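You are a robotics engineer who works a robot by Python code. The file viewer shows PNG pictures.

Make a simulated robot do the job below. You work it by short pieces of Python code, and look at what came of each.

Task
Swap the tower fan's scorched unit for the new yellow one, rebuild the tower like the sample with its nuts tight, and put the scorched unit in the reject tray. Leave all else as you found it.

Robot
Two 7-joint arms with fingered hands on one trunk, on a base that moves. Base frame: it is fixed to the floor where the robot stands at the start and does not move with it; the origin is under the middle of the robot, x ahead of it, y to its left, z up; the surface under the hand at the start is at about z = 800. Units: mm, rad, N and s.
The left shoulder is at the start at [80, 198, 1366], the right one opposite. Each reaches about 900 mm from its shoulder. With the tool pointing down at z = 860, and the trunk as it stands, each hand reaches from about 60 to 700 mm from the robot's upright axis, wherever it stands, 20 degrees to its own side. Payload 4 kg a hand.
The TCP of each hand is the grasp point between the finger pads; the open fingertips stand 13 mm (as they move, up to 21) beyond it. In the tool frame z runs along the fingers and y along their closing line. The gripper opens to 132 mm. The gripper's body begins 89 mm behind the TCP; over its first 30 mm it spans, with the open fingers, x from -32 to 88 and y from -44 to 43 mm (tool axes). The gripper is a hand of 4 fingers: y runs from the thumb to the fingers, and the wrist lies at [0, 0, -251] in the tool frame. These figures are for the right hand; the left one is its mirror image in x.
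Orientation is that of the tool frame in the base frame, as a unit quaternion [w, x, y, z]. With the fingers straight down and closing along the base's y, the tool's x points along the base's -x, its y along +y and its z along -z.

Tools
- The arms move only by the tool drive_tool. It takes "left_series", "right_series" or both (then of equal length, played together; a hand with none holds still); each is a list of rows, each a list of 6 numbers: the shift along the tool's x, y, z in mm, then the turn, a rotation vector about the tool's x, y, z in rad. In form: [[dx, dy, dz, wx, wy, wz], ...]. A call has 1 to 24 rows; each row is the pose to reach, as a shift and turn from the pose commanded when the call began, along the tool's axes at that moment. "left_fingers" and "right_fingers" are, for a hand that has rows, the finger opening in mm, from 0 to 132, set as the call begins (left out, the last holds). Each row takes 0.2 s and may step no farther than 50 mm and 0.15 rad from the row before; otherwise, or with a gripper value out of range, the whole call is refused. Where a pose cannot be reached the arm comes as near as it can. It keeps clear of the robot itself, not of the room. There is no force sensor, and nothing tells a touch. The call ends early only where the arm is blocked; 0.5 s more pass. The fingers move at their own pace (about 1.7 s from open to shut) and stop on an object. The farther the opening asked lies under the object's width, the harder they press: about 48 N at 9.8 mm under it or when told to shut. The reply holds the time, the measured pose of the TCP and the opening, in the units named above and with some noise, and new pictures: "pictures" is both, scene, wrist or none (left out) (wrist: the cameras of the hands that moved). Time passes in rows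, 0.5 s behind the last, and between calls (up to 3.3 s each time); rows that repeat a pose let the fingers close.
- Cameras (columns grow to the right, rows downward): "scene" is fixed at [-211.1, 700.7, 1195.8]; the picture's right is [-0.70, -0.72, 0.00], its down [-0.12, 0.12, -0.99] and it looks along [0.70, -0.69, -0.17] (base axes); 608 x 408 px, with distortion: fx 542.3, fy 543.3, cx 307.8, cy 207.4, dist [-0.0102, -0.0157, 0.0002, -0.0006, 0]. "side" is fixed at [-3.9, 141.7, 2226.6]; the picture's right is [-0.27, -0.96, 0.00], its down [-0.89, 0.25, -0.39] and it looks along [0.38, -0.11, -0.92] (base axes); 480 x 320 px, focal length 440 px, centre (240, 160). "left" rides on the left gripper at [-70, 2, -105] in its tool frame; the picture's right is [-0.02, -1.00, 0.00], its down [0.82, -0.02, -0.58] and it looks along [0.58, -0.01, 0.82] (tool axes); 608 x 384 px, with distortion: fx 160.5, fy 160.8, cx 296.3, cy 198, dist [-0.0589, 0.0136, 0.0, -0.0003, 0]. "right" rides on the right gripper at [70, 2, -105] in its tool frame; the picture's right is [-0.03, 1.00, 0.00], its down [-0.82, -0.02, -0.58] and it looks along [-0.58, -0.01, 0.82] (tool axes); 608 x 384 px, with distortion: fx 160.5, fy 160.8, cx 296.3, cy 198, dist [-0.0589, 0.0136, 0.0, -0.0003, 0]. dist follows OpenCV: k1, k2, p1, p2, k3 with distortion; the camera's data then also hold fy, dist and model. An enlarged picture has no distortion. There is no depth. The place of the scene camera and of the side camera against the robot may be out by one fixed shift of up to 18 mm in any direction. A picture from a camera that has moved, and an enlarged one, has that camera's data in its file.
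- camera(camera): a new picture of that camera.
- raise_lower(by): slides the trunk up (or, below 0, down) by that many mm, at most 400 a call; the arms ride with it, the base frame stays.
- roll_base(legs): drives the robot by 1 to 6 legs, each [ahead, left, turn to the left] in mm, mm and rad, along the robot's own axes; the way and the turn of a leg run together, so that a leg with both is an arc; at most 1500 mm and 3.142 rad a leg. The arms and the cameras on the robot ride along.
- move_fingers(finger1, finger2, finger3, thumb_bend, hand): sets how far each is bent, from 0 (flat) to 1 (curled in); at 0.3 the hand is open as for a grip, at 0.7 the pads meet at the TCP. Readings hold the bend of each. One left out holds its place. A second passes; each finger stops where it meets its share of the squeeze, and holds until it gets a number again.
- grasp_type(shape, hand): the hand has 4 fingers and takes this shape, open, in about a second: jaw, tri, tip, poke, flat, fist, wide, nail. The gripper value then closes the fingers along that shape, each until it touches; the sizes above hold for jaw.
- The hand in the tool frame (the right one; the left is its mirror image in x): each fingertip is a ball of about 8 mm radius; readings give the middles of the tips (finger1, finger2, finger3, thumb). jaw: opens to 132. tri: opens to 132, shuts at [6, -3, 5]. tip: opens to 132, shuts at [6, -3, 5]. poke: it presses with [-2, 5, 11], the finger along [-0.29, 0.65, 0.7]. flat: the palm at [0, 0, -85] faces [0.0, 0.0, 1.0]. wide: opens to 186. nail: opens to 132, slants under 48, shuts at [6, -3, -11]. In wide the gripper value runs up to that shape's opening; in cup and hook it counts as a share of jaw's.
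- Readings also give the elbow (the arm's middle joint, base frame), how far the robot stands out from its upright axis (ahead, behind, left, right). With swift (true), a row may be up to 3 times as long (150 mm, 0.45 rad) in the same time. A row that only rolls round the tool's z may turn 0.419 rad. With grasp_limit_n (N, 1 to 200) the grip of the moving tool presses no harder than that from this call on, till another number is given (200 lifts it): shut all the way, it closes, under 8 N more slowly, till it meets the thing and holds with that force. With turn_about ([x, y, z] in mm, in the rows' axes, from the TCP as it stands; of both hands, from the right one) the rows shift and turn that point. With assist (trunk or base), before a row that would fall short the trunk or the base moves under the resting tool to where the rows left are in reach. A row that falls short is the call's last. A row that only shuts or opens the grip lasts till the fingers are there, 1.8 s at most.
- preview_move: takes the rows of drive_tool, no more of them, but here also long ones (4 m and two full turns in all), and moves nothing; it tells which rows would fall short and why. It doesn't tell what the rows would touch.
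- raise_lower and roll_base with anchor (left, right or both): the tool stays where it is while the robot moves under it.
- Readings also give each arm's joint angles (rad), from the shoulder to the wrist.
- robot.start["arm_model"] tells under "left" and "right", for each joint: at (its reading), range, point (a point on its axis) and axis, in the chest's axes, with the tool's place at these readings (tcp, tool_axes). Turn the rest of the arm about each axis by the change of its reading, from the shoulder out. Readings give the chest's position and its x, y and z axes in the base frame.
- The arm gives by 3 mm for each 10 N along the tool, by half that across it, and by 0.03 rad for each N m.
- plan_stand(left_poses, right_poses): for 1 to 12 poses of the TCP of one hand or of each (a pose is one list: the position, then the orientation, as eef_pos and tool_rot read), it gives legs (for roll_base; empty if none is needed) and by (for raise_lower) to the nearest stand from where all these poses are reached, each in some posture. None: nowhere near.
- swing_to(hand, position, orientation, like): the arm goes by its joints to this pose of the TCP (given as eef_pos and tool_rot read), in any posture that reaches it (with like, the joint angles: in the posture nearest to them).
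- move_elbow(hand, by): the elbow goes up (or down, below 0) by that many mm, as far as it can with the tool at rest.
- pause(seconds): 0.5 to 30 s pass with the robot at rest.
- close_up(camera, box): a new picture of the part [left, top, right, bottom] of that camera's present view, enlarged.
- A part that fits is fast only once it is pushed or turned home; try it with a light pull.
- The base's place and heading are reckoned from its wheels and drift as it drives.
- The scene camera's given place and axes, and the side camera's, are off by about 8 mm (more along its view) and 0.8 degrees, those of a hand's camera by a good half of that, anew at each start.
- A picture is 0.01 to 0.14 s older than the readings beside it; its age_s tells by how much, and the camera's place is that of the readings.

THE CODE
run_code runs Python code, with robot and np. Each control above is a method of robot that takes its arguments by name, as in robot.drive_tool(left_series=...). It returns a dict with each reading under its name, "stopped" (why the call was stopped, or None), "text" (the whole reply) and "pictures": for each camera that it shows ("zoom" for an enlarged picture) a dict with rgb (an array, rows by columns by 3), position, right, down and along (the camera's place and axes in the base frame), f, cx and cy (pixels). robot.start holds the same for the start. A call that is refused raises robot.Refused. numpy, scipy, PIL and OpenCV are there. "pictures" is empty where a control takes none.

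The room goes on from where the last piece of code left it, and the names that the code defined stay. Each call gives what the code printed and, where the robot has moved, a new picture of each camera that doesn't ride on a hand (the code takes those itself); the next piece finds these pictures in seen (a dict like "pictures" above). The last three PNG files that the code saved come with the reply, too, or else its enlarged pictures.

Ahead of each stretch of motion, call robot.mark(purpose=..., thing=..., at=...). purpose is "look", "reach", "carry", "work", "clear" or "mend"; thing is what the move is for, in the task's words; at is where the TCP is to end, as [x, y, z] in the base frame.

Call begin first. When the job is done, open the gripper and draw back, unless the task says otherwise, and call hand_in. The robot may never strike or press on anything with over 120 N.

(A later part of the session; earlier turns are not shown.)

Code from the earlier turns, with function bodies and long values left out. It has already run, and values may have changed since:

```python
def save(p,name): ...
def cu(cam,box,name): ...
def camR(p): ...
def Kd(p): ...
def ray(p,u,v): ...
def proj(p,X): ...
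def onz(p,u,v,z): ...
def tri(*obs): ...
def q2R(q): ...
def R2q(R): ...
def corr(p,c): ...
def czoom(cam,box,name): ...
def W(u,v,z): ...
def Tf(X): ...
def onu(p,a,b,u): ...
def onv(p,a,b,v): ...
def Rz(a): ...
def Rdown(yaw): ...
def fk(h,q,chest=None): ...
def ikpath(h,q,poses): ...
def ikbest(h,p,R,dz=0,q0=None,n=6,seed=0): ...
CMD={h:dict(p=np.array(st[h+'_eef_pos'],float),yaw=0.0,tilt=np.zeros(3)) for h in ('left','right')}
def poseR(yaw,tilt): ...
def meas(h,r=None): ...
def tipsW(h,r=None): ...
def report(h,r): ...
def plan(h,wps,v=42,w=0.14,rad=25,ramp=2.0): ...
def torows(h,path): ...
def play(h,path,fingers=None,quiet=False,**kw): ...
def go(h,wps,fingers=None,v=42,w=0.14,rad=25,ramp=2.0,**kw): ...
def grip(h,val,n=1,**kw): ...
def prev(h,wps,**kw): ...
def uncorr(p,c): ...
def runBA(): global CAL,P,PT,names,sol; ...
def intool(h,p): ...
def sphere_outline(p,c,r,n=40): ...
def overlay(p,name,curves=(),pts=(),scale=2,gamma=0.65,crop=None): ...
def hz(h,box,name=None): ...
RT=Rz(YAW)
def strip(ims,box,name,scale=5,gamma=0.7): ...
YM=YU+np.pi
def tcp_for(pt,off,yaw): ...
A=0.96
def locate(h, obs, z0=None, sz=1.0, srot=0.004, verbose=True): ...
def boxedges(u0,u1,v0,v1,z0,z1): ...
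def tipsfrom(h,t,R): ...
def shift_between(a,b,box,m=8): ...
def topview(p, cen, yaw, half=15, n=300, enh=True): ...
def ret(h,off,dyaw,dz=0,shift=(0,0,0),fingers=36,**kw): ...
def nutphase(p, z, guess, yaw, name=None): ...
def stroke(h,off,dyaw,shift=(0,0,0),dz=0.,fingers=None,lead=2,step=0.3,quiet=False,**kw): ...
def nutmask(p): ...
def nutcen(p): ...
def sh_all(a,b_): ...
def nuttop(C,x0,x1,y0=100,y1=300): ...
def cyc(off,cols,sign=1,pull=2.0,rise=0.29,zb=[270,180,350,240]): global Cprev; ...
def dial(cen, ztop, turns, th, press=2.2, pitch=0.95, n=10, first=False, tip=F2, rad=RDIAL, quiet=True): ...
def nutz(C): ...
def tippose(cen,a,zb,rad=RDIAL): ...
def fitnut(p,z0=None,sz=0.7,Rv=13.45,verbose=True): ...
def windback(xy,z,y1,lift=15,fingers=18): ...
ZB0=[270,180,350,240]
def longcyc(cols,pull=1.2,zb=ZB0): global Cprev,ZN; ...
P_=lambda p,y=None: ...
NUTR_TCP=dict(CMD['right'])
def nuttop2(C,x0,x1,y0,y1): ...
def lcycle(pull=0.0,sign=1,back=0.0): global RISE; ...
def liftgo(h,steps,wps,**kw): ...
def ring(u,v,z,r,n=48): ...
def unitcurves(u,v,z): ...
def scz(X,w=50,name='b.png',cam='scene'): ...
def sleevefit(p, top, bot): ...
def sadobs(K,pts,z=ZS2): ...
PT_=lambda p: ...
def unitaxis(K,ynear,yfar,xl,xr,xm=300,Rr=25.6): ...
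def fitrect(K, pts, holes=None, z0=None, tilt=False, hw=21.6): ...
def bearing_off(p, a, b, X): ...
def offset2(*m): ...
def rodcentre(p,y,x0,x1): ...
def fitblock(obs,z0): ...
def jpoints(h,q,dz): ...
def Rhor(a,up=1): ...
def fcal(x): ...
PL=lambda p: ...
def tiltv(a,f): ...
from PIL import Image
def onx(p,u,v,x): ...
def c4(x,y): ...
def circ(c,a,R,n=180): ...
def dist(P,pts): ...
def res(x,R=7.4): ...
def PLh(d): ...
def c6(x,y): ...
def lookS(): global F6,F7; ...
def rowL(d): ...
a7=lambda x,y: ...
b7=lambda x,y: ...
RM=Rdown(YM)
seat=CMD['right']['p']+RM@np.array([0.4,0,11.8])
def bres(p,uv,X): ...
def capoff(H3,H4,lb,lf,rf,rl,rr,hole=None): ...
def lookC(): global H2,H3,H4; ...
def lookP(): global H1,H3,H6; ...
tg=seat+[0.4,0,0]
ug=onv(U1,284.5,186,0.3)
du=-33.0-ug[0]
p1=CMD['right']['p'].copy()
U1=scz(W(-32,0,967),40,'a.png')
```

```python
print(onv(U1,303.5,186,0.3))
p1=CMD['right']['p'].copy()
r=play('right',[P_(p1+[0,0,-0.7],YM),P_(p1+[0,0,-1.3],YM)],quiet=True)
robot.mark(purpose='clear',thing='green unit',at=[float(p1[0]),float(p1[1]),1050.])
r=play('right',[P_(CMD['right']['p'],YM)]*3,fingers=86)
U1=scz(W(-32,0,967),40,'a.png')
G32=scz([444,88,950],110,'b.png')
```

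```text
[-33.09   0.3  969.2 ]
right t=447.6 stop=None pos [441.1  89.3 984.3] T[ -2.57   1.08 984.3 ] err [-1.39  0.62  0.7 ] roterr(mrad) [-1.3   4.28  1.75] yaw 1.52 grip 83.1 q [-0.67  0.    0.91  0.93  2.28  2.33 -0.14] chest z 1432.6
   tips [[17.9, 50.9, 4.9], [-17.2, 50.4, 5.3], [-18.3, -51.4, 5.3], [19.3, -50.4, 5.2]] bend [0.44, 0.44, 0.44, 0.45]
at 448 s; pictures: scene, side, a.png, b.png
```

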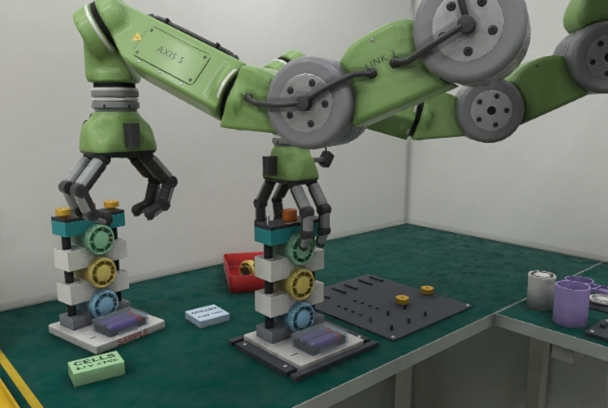

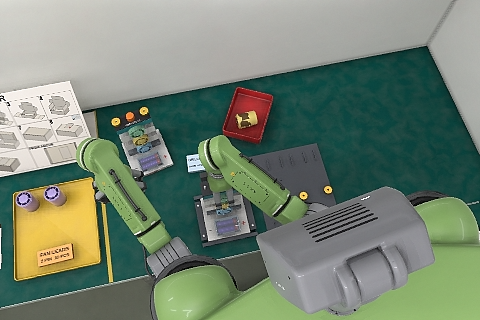

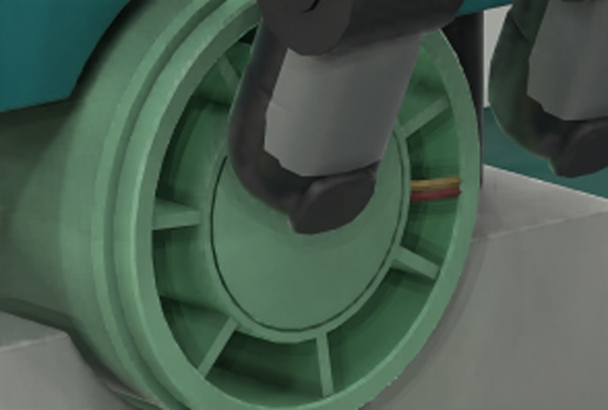

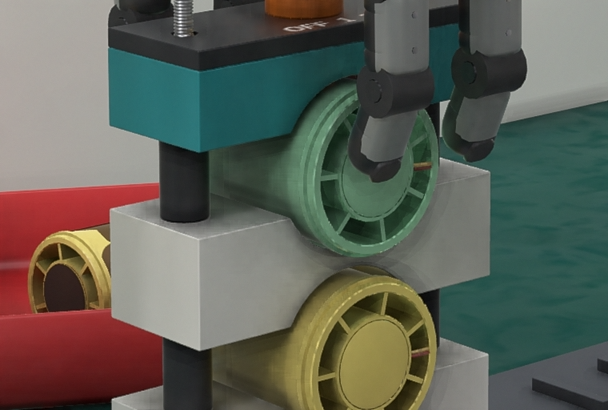

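```python
print(onv(U1,306,202,0.3))
p1=CMD['right']['p'].copy()
hovN=NUTR_TCP['p']+[0,0,22]
w_=[(p1+[1,0,70],YM),(W(-5,-130,1045),YM),(hovN+[0,5,70],YM),(hovN,YM)]
path=plan('right',w_,v=38,rad=40,ramp=2.5)
k=int(np.argmax(path[:,1]<-10)); print(len(path),k,path[k])
r=play('right',path[:k+1],quiet=True)
robot.mark(purpose='reach',thing='right nut',at=[float(x) for x in NUTR_TCP['p']])
r=play('right',path[k+1:],fingers=36)
N1=hz('right',[265,165,340,235],'a.png')
N2=scz([399,-269,825],60,'b.png')
x=fitnut(N1)
```

```text
[-33.49   0.3  967.51]
17 5 [ 432.63  -28.03 1043.88    1.52    0.      0.      0.  ]
right t=452.1 stop=None pos [ 397.9 -287.2  841.3] T[ -25.34 -377.21  841.3 ] err [-1.13 -1.23  2.3 ] roterr(mrad) [1.53 4.2  1.75] yaw 1.52 grip 35.9 q [ 0.28 -0.47  0.9   1.09  2.56  1.84 -0.81] chest z 1432.8
   tips [[18.3, 25.6, 5.1], [-18.4, 25.7, 4.7], [-17.9, -25.0, 5.0], [19.1, -25.4, 5.8]] bend [0.59, 0.59, 0.6, 0.59]
nut top in tool [-19.74  -1.24  20.81] phase 7.5 rms 0.06
at 452 s; pictures: scene, side, a.png, b.png
```

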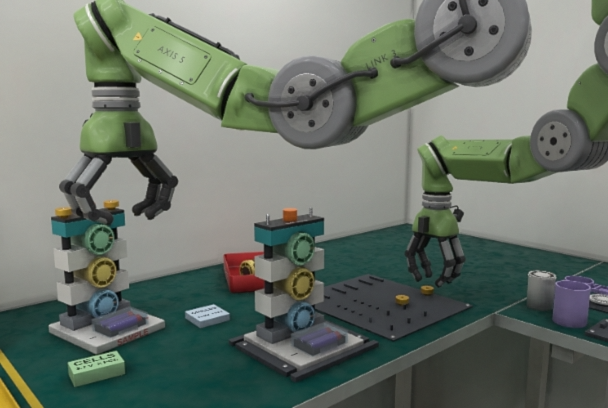

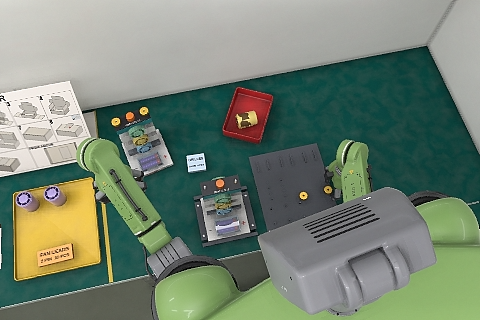

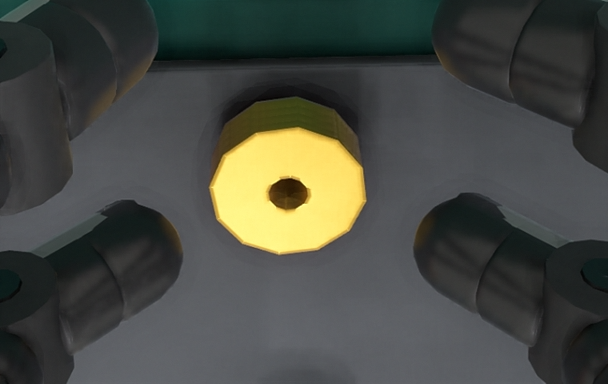

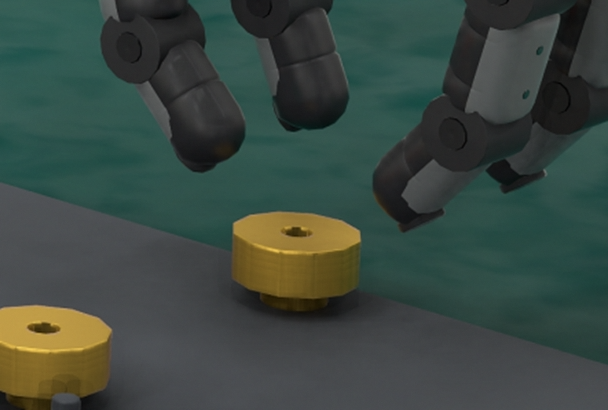

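```python
p1=CMD['right']['p']+RM@np.array([-1.6,-1.2,20.6])
r=go('right',[(p1,YM)],v=7)
N1=hz('right',[265,180,340,250],'a.png')
N2=scz([399,-269,820],50,'b.png')
x=fitnut(N1)
```

```text
right t=453.9 stop=None pos [ 399.4 -284.9  819.5] T[ -23.97 -374.83  819.5 ] err [-0.91 -0.46  1.1 ] roterr(mrad) [-1.3   4.28  1.75] yaw 1.52 grip 35.9 q [ 0.27 -0.42  0.83  1.05  2.6   1.76 -0.76] chest z 1432.8
   tips [[18.3, 25.6, 5.1], [-18.4, 25.7, 4.7], [-17.9, -25.0, 5.0], [19.1, -25.4, 5.8]] bend [0.59, 0.59, 0.6, 0.59]
nut top in tool [-17.14  -0.09  -0.44] phase 7.2 rms 0.07
at 454 s; pictures: scene, side, a.png, b.png
```

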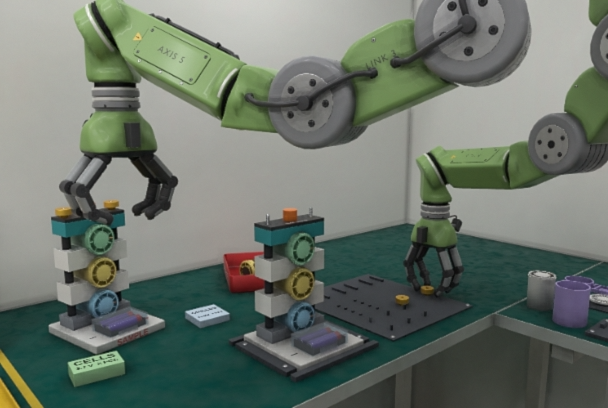

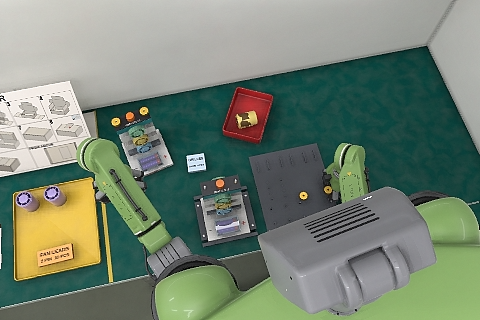

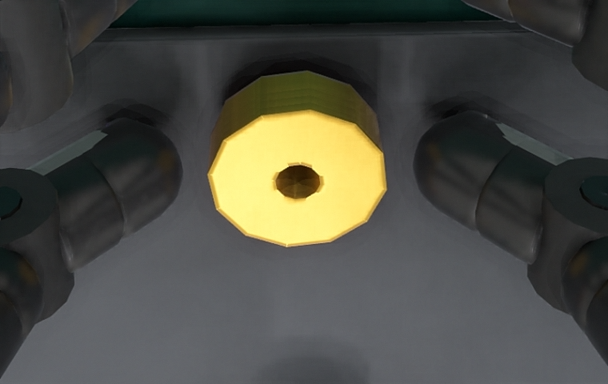

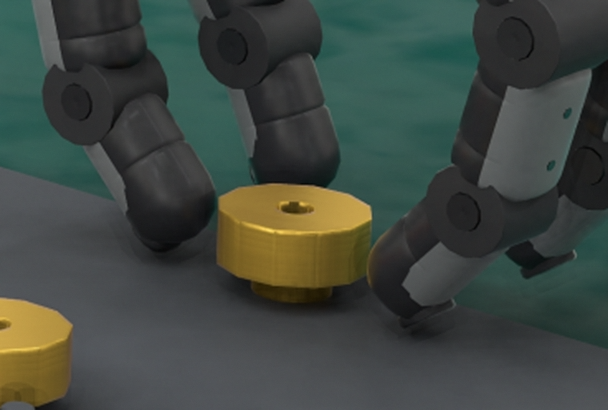

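```python
p1=CMD['right']['p'].copy()
r=play('right',[P_(p1,YM)]*4,fingers=16,grasp_limit_n=25)
N3=hz('right',[265,180,340,250],'a.png')
N2=scz([399,-269,820],50,'b.png')
try: x=fitnut(N3)
except Exception as e: print(e)
```

```text
right t=455.8 stop=None pos [ 399.4 -285.   819.5] T[ -23.96 -374.93  819.5 ] err [-0.91 -0.56  1.1 ] roterr(mrad) [-1.3   4.28  1.75] yaw 1.52 grip 17.6 q [ 0.27 -0.42  0.83  1.05  2.6   1.76 -0.76] chest z 1432.8
   tips [[17.7, 3.0, -0.5], [-18.4, 18.1, 4.2], [-18.2, -16.5, 4.9], [18.7, -9.1, 1.8]] bend [0.73, 0.64, 0.65, 0.66]
nut top in tool [ 67.9  -15.57 -99.04] phase 26.7 rms 0.0
at 456 s; pictures: scene, side, a.png, b.png
```

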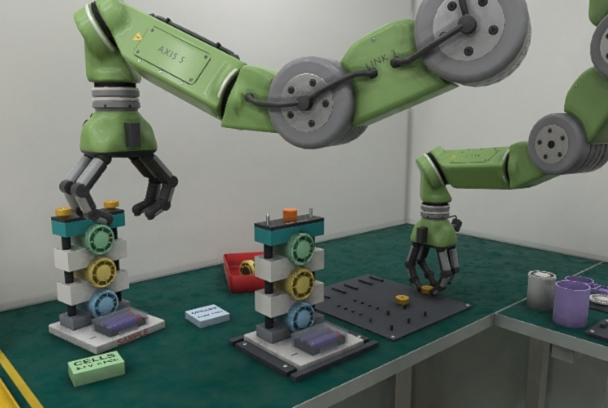

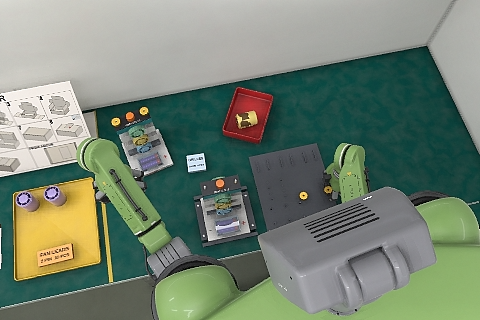

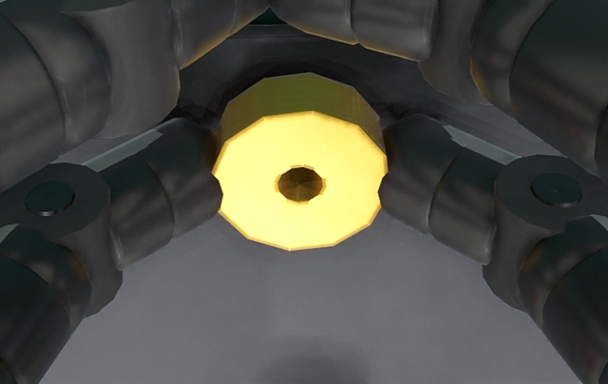

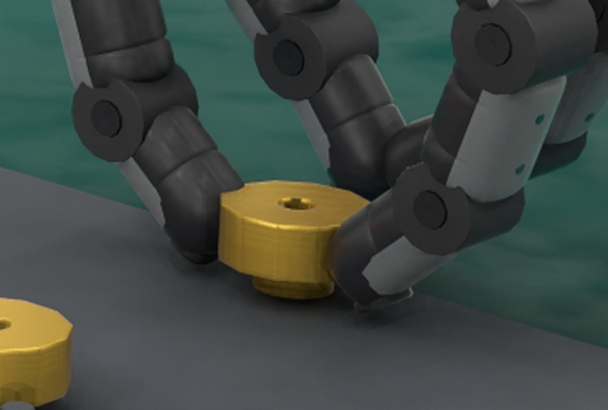

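```python
nh=onz(N3,300,184,-1.0); print(nh)
offN=np.array([nh[0],nh[1],0])
YA=YM+A
hov=tcp_for([441.6,43.2,1045],offN,YA); print(hov)
p1=CMD['right']['p'].copy()
w_=[(p1+[0,0,50],YM),(np.array([430,-110,1040.]),YM+0.6),(hov+[-3,-15,16],YA),(hov+[0,0,8],YA),(hov,YA)]
prev('right',w_)
robot.mark(purpose='carry',thing='right nut',at=[float(hov[0]),float(hov[1]),1027.])
r=go('right',w_,v=30,w=0.11,rad=40,ramp=3.5)
def lookN(X,box):
    global N1,N2
    N1=hz('right',box,'a.png')
    N2=scz(X,44,'b.png')
lookN([441.6,42.7,1027],[265,165,340,235])
N4=scz([441.6,42.7,1027],50,'c.png',cam='side')
```

```text
[-17.14   0.32  -1.  ]
[ 455.28   32.88 1045.  ]
13 every row is in reach
right fingertips at the last pose, as now bent (base frame): [[467.0, 19.0, 1046.0], [429.0, 30.0, 1042.0], [451.0, 57.0, 1041.0], [475.0, 28.0, 1044.0]]
right t=460.8 stop=None pos [ 455.5   34.  1046.4] T[  14.8   -53.36 1046.4 ] err [0.22 1.12 1.4 ] roterr(mrad) [-0.58  4.43  3.06] yaw 2.48 grip 15.0 q [-0.55 -0.17  1.32  0.77  2.18  2.48 -1.32] chest z 1430.7
   tips [[18.0, 15.5, 4.6], [-17.6, 17.5, 6.3], [-17.8, -17.9, 6.3], [19.2, -16.4, 5.5]] bend [0.65, 0.64, 0.64, 0.66]
at 461 s; pictures: scene, side, a.png, b.png, c.png
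```

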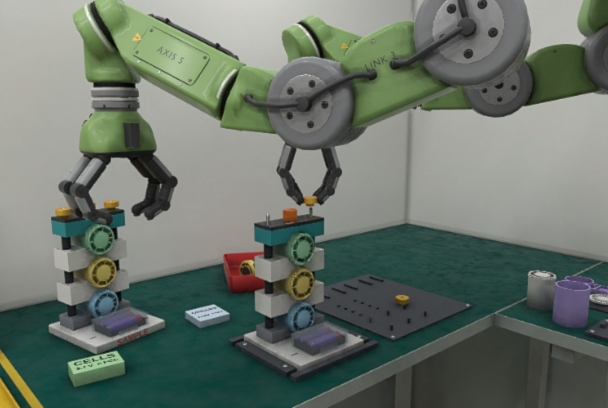

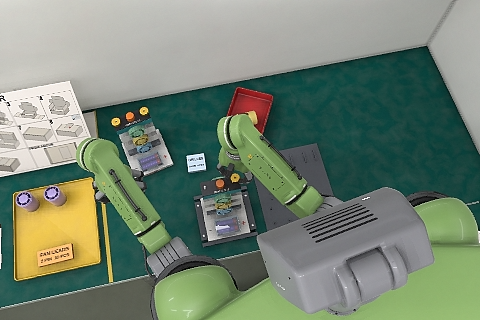

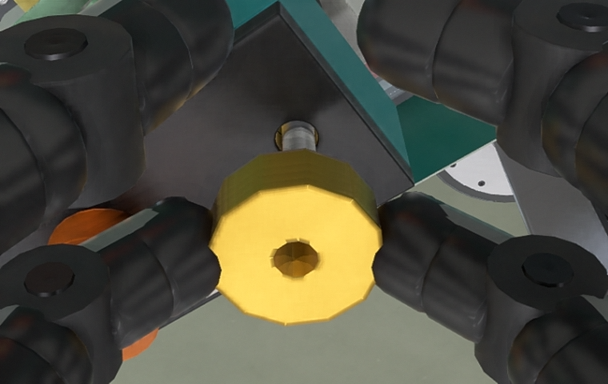

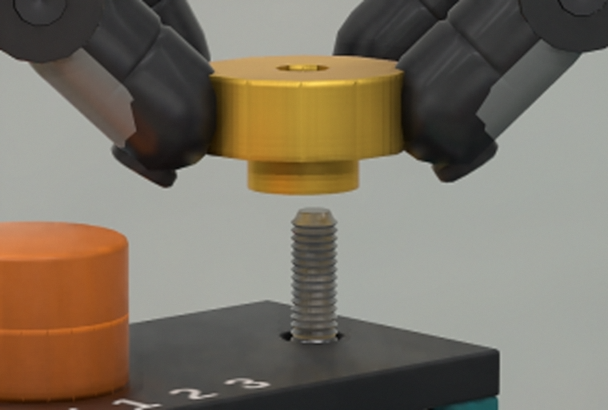

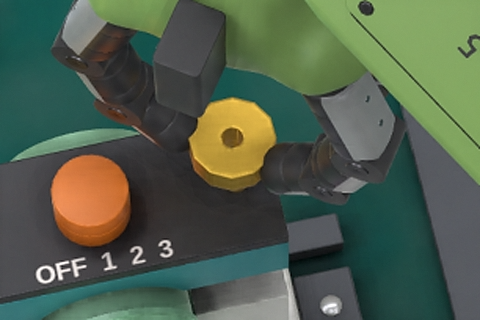

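```python
def zat(p,uv,X):
    o,w=ray(p,*uv); t=np.linalg.norm((np.array(X)-o)[:2])/np.linalg.norm(w[:2]); return float(o[2]+t*w[2])
XR=W(0,-45.9,1027)
zt=zat(N2,(303,67),XR); zr=zat(N2,(314,210.5),XR); zp=zat(N2,(311,336),XR); print('nut top',zt,'rod tip',zr,'plate',zp)
print('bearing neck vs rod',bearing_off(N2,(303.5,185),(314.5,230),XR),'top',bearing_off(N2,(303,67),(314.5,230),XR))
Image.fromarray(N1['rgb']).crop((250,100,350,300)).resize((600,1200),Image.LANCZOS).save('a.png')
for z0 in (0,1,2):
    print(z0,'nut',onz(N1,295,259,z0),'hole',onz(N1,296.5,137,z0+zt-zp))
print('side nut',Tf(onz(N4,232,137,zt)))
```

```text
nut top 1044.7813402874187 rod tip 1026.6194672477195 plate 1010.625637935193
bearing neck vs rod (1.3906368122674018, array([0.71, 0.71])) top (1.4930685158805692, array([0.71, 0.71]))
0 nut [-16.46  -0.43   0.  ] hole [-16.85   0.61  34.16]
1 nut [-17.31  -0.41   1.  ] hole [-17.49   0.63  35.16]
2 nut [-18.17  -0.39   2.  ] hole [-18.13   0.65  36.16]
side nut [   1.53  -44.8  1044.78]
at 461 s; pictures: a.png
```

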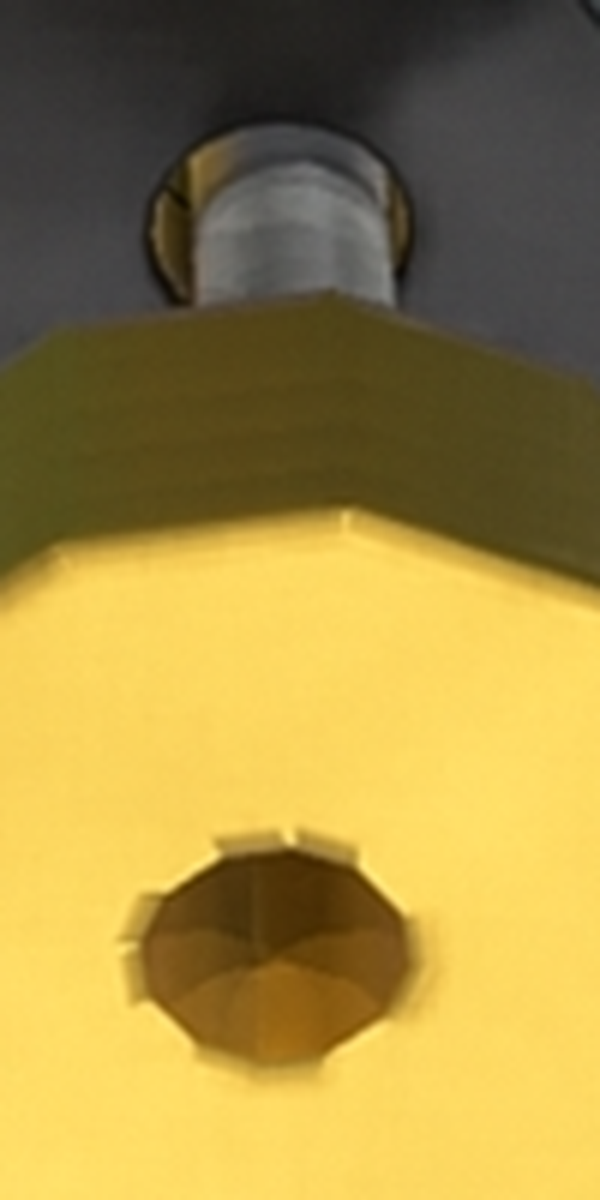

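```python
RA=Rdown(YA)
p1=CMD['right']['p'].copy()
r=play('right',[P_(p1+RA@np.array(k),YA) for k in ([-0.3,0.8,0.5],[-0.6,1.4,1.3])])
lookN([441.6,42.7,1027],[265,165,340,235])
Image.fromarray(N1['rgb']).crop((250,100,350,300)).resize((600,1200),Image.LANCZOS).save('a.png')
N4=scz([441.6,42.7,1027],50,'c.png',cam='side')
```

```text
right t=461.3 stop=None pos [ 454.    33.6 1045.6] T[  13.33  -53.84 1045.6 ] err [0.05 1.45 1.9 ] roterr(mrad) [-0.58  4.43  3.06] yaw 2.48 grip 14.9 q [-0.55 -0.18  1.32  0.78  2.18  2.48 -1.32] chest z 1430.7
   tips [[18.0, 15.5, 4.6], [-18.4, 17.1, 6.7], [-17.8, -17.9, 6.3], [19.2, -16.4, 5.5]] bend [0.65, 0.64, 0.64, 0.66]
at 461 s; pictures: scene, side, b.png, a.png, c.png
```

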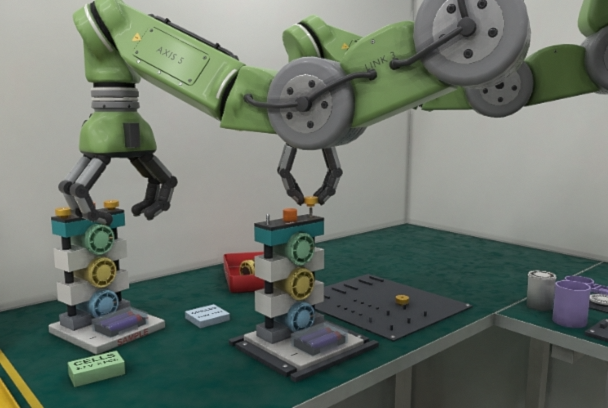

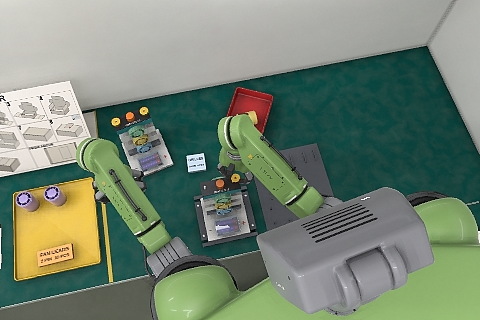

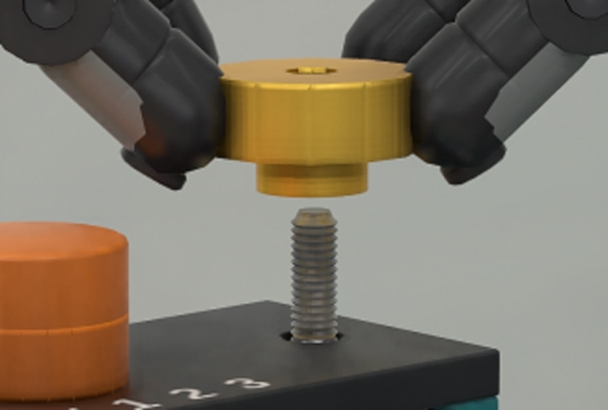

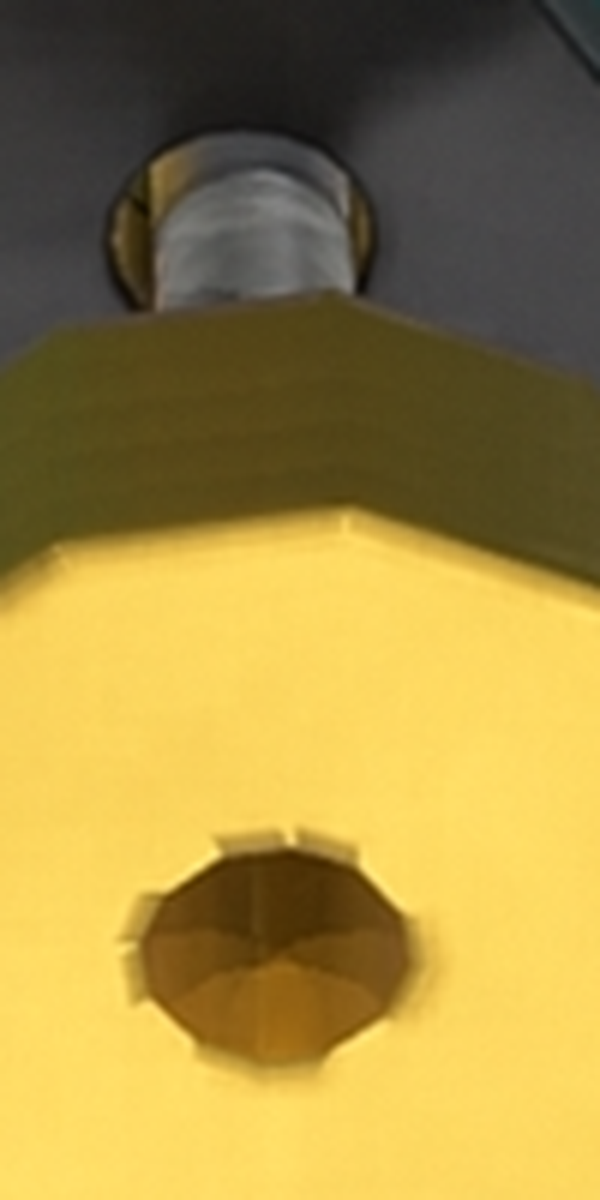

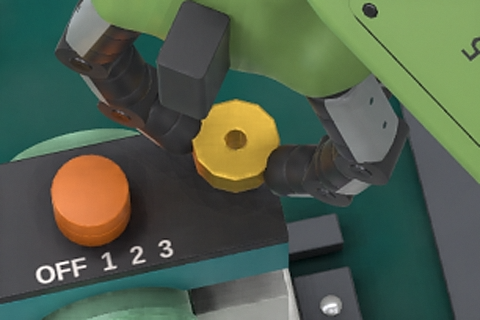

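```python
zt=zat(N2,(312,70.5),XR); print(zt,bearing_off(N2,(312.5,188),(314.5,230),XR))
print('nut',onz(N1,295.7,259.2,1),'rod',onz(N1,250+254/6-.42,100+(168+81)/6-.42,1+zt-zp),'hole',onz(N1,250+241/6-.42,100+234/6-.42,1+zt-zp))
print('side nut',Tf(onz(N4,235.5,138.5,zt)))
```

```text
1044.3429036047512 (0.26556445221579095, array([0.71, 0.71]))
nut [-17.36  -0.31   1.  ] rod [-18.07  -0.21  34.72] hole [-17.52  -0.6   34.72]
side nut [   0.98  -45.77 1044.34]
at 461 s; pictures: none, as the robot has not moved
```

```python
p1=CMD['right']['p'].copy()
r=play('right',[P_(p1+RA@np.array([-0.3,0.25,k]),YA) for k in (0.8,1.8,2.8,4,5.5,7)])
lookN([441.6,42.7,1027],[265,165,340,235])
```

```text
right t=463.0 stop=None pos [ 454.    33.4 1038.7] T[  13.34  -54.04 1038.7 ] err [0.44 1.26 2.  ] roterr(mrad) [-0.58  4.43  3.06] yaw 2.48 grip 15.1 q [-0.55 -0.18  1.3   0.79  2.19  2.46 -1.31] chest z 1430.7
   tips [[18.0, 15.5, 4.6], [-18.0, 16.8, 5.1], [-17.8, -17.9, 6.3], [19.2, -16.4, 5.5]] bend [0.65, 0.64, 0.64, 0.66]
at 463 s; pictures: scene, side, a.png, b.png
```

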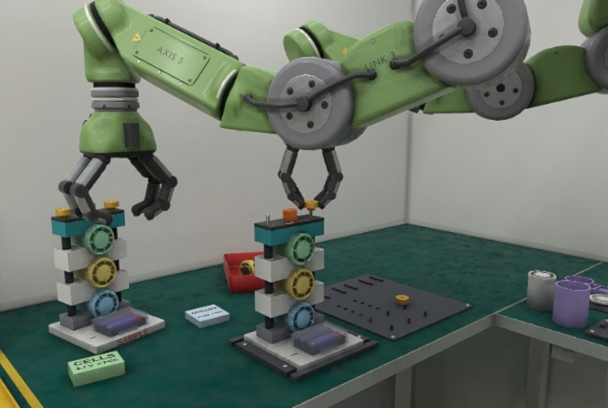

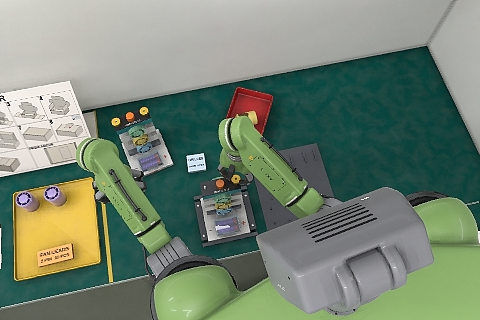

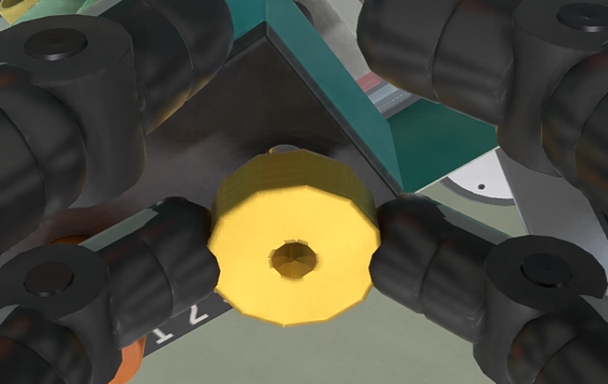

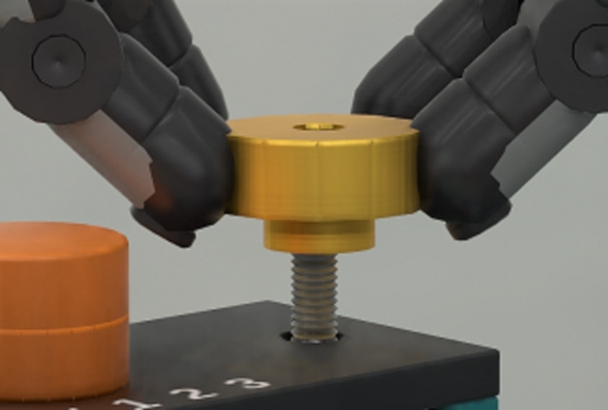

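```python
zt=zat(N2,(319,126),XR); print(zt)
p1=CMD['right']['p'].copy(); dz=zt-1028.0
r=play('right',[P_(p1+RA@np.array([0,-0.55*min(1,2*k),dz*k]),YA) for k in (0.15,0.4,0.65,0.85,1.0)])
lookN([441.6,42.7,1027],[265,180,340,250])
C=czoom('scene',ZB0,'c.png'); print('nuttop px',nuttop(C,284,296))
```

```text
1037.3337428324458
right t=464.4 stop=None pos [ 453.6   33.6 1029.4] T[  12.93  -53.86 1029.4 ] err [-0.3   1.03  2.03] roterr(mrad) [1.31 3.78 3.06] yaw 2.48 grip 15.0 q [-0.55 -0.18  1.26  0.81  2.21  2.43 -1.29] chest z 1431.7
   tips [[18.0, 15.5, 4.6], [-18.0, 16.8, 5.1], [-17.8, -17.9, 6.3], [19.2, -16.4, 5.5]] bend [0.65, 0.65, 0.64, 0.66]
nuttop px 171.9516129032258
at 464 s; pictures: scene, side, a.png, b.png, c.png
```

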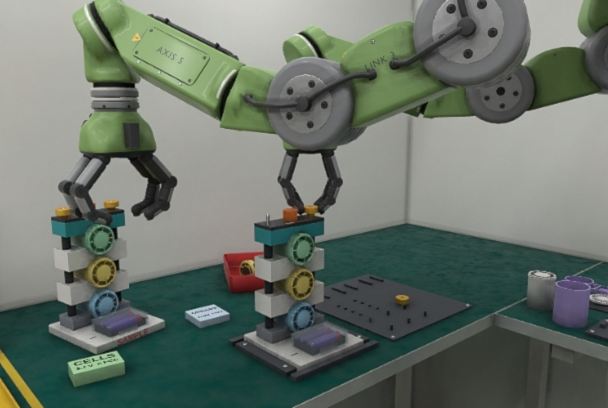

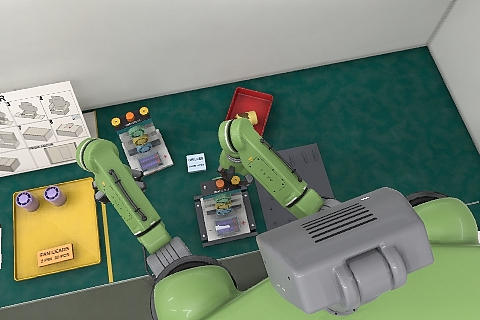

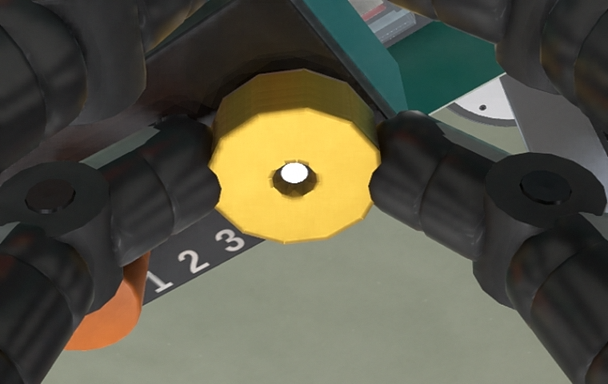

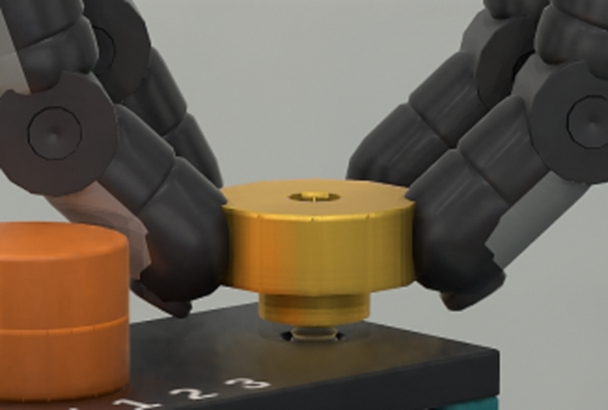

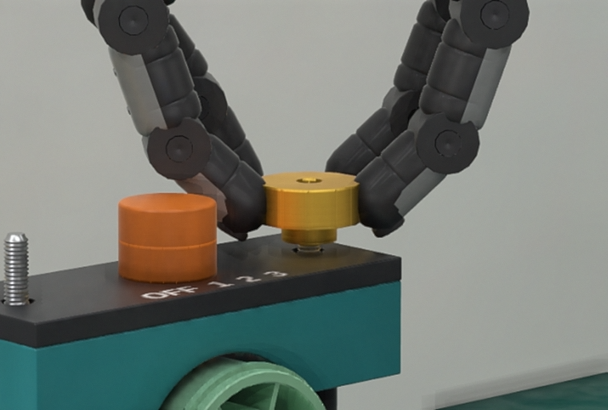

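```python
offR2=[-17.5,-0.2,0]
piv=CMD['right']['p']+Rdown(CMD['right']['yaw'])@np.array(offR2); print('pivot',piv)
robot.mark(purpose='work',thing='right nut',at=[float(x) for x in tcp_for(piv,offR2,YM-A)])
r=stroke('right',offR2,-2*A,dz=-0.9,lead=0,step=0.24)
N1=hz('right',[265,180,340,250],'a.png')
C=czoom('scene',ZB0,'c.png'); print('nuttop px',nuttop(C,284,296))
```

```text
pivot [ 440.25   43.53 1027.37]
right t=466.6 stop=None pos [ 425.3   34.8 1027.7] T[ -15.4  -54.2 1027.7] err [0.01 0.35 1.23] roterr(mrad) [1.92 0.55 0.18] yaw 0.56 grip 15.2 q [-0.59 -0.21  1.09  1.1   2.06  2.62  0.52] chest z 1432.7
   tips [[18.0, 15.5, 4.6], [-18.0, 16.8, 5.1], [-18.5, -17.4, 4.8], [19.2, -16.4, 5.5]] bend [0.65, 0.64, 0.65, 0.66]
nuttop px 106.48611111111111
at 467 s; pictures: scene, side, a.png, c.png
```

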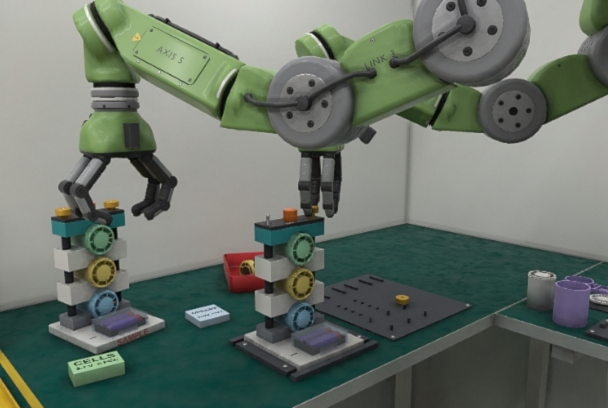

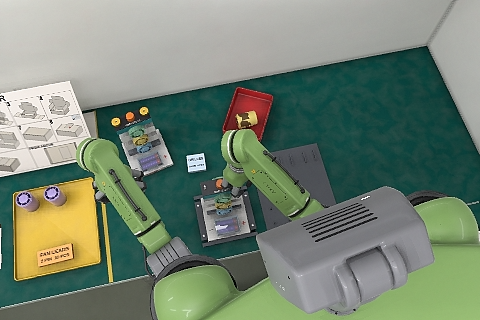

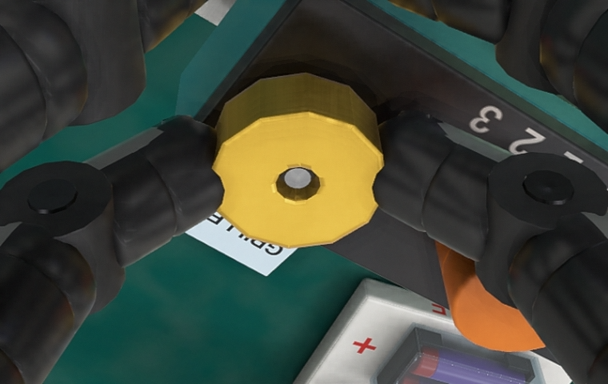

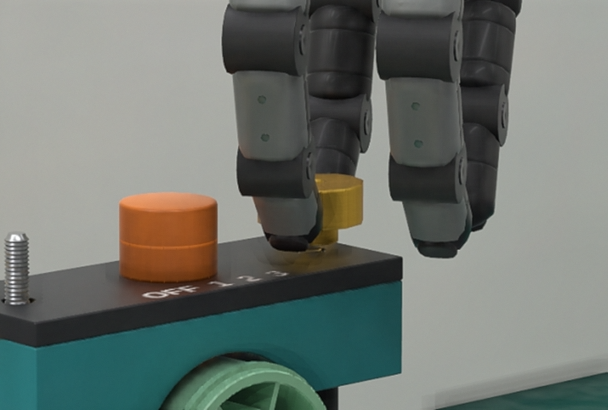

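```python
UB=[275,225,335,330]
def unitpos():
    Z=czoom('scene',[270,228,330,268],'u.png'); Z2=czoom('scene',[270,264,330,304],'u.png'); return Z,Z2
UREF=unitpos()
import os
def back(off,dz=0):
    r=stroke('right',off,2*A,dz=dz,fingers=36,lead=2,step=0.3,quiet=True)
    return r
r=back(offR2)
C=czoom('scene',ZB0,'c.png'); print('nuttop px',nuttop(C,284,296))
N1=hz('right',[265,180,340,250],'a.png'); x=fitnut(N1)
report('right',r)
save(UREF[0],'b.png')
```

```text
nuttop px 172.4758064516129
nut top in tool [-17.43   0.22  -1.53] phase 3.6 rms 0.06
right t=469.5 stop=None pos [ 452.9   32.1 1026.1] T[  12.31  -55.4  1026.1 ] err [-1.   -0.47 -0.37] roterr(mrad) [-1.82  6.98  4.96] yaw 2.48 grip 34.7 q [-0.55 -0.2   1.33  0.72  2.27  2.35 -1.24] chest z 1432.6
   tips [[17.8, 26.1, 5.9], [-18.2, 25.2, 5.2], [-18.6, -24.8, 5.2], [19.5, -26.0, 6.3]] bend [0.59, 0.59, 0.6, 0.59]
at 469 s; pictures: scene, side, c.png, a.png, b.png
```

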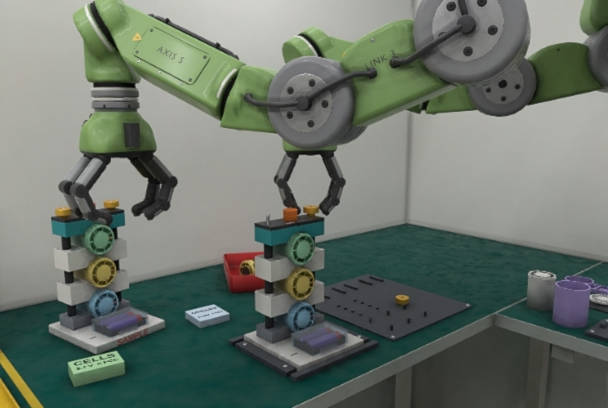

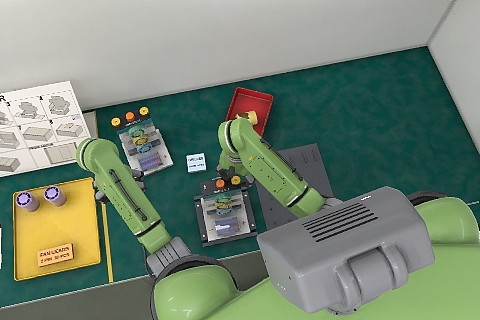

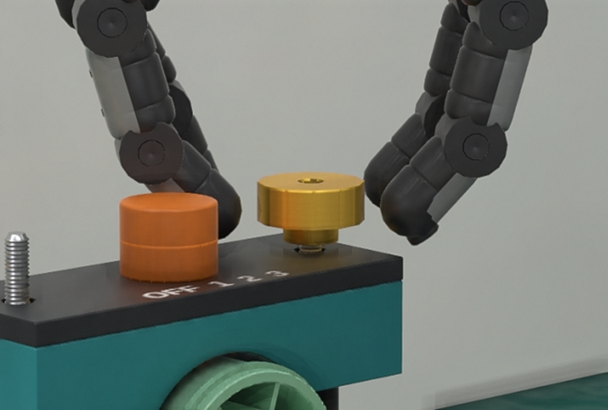

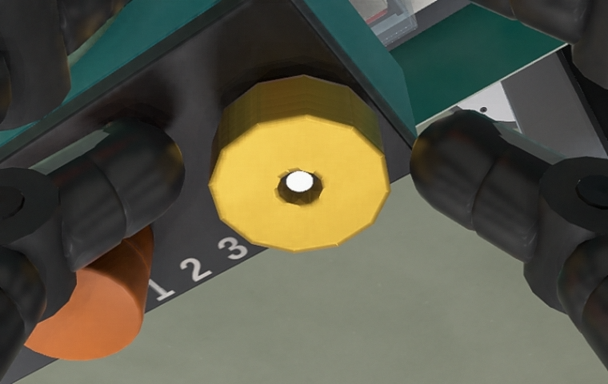

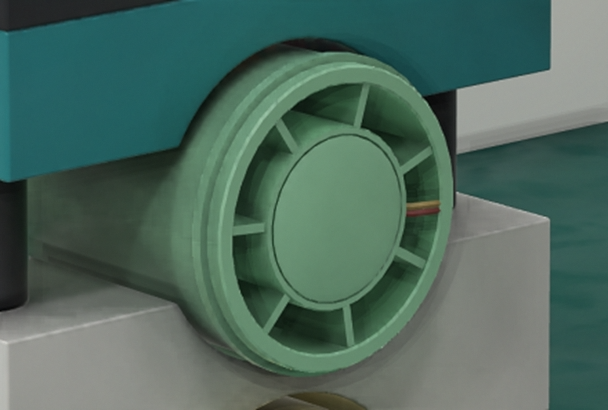

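```python
TR0=186.1
def measR():
    global C,N1,xN,HGT
    C=czoom('scene',ZB0,'c.png'); HGT=(TR0-nuttop(C,284,296))/3.85
    N1=hz('right',[265,180,340,250],'a.png'); xN=fitnut(N1,verbose=False)
def ushift():
    Z,Z2=unitpos()
    return np.round(shift_between(UREF[0],Z,(270,130,410,310))[0],1),np.round(shift_between(UREF[1],Z2,(260,100,400,290))[0],1)
def fwd(off,x,zt=0.8,dz=-0.3,step=0.3,lead=3,**kw):
    sh=np.array([x[0]-off[0],x[1]-off[1],x[2]-zt]); sh=np.where(abs(sh)>1.0,np.clip(sh*0.7,-2,2),0)
    r=stroke('right',off,-2*A,shift=sh,dz=dz,fingers=16,lead=lead,step=step,quiet=True,**kw); return r,sh
measR()
for i in range(3):
    r,sh=fwd(offR2,xN); tips=r['right_fingertips']
    r=back(offR2); measR()
    print(r['clock'],'height %.2f'%HGT,'nut',xN[:3],'phase %.1f'%(np.degrees(xN[3])%30),'sh',sh,'tips',tips[1],tips[2],'units',ushift())
save(C,'c.png'); save(N1,'a.png')
```

```text
475.1 height 3.31 nut [-17.22  -1.06   1.4 ] phase 8.9 sh [ 0.    0.   -1.82] tips [-18.9, 17.9, 4.1] [-18.1, -18.0, 6.1] units (array([-0.3,  0.5]), array([0.3, 0. ]))
481.3 height 3.08 nut [-17.91  -0.82   0.37] phase 12.7 sh [0. 0. 0.] tips [-18.1, 17.7, 6.0] [-18.4, -18.3, 6.1] units (array([-0.7,  0.7]), array([0.5, 0. ]))
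487.9 height 2.69 nut [-17.27  -1.02   0.43] phase 26.9 sh [0. 0. 0.] tips [-17.6, 18.6, 5.7] [-18.1, -18.5, 5.2] units (array([-0.8,  0.8]), array([ 0.8, -0.2]))
at 488 s; pictures: scene, side, u.png, c.png, a.png
```

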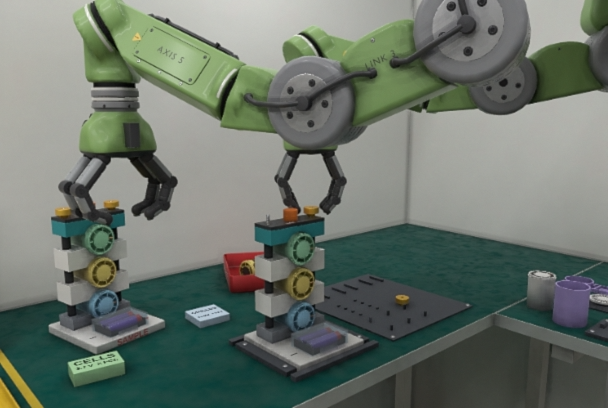

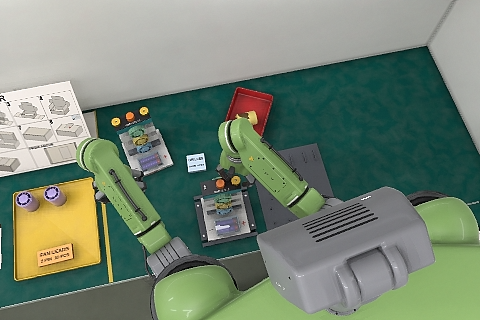

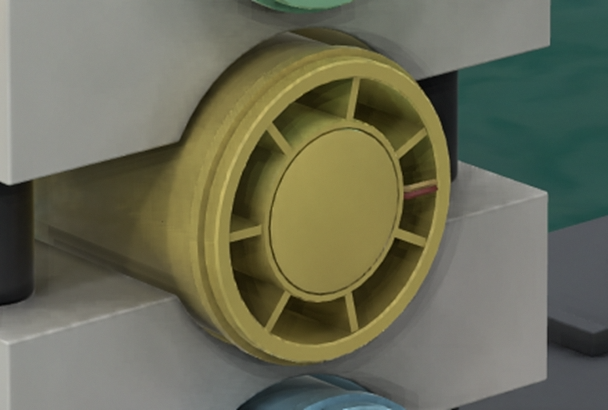

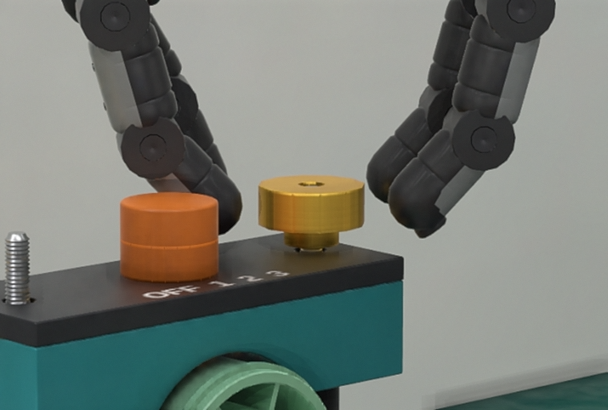

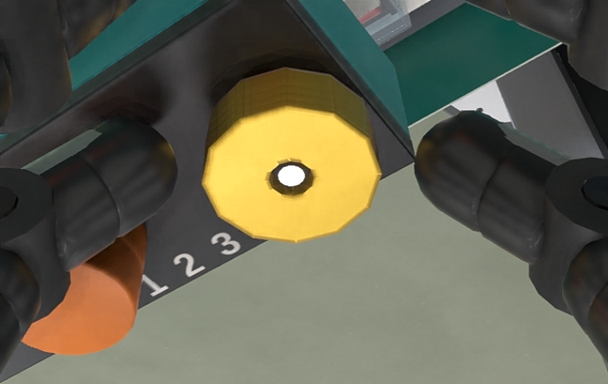

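```python
for i in range(3):
    r,sh=fwd(offR2,xN); tips=r['right_fingertips']
    r=back(offR2); measR()
    print(r['clock'],'height %.2f'%HGT,'nut',xN[:3],'phase %.1f'%(np.degrees(xN[3])%30),'sh',sh,'tips',tips[1],tips[2],'units',ushift())
save(C,'c.png'); save(N1,'a.png')
N2=scz([441.6,42.7,1015],36,'b.png')
```

```text
494.2 height 2.42 nut [-17.77  -0.06   0.38] phase 17.2 sh [0. 0. 0.] tips [-18.6, 17.6, 5.6] [-17.8, -19.6, 5.5] units (array([-0.8,  0.8]), array([ 1. , -0.2]))
500.4 height 2.11 nut [-16.73  -1.44   0.34] phase 25.2 sh [0. 0. 0.] tips [-18.4, 18.1, 5.6] [-18.4, -17.5, 6.3] units (array([-0.8,  0.8]), array([ 1. , -0.2]))
506.6 height 1.85 nut [-17.26   0.86   1.54] phase 28.7 sh [ 0.   -0.87  0.  ] tips [-17.5, 17.5, 5.4] [-17.4, -17.9, 5.8] units (array([-0.8,  0.8]), array([ 1. , -0.2]))
at 507 s; pictures: scene, side, c.png, a.png, b.png
```

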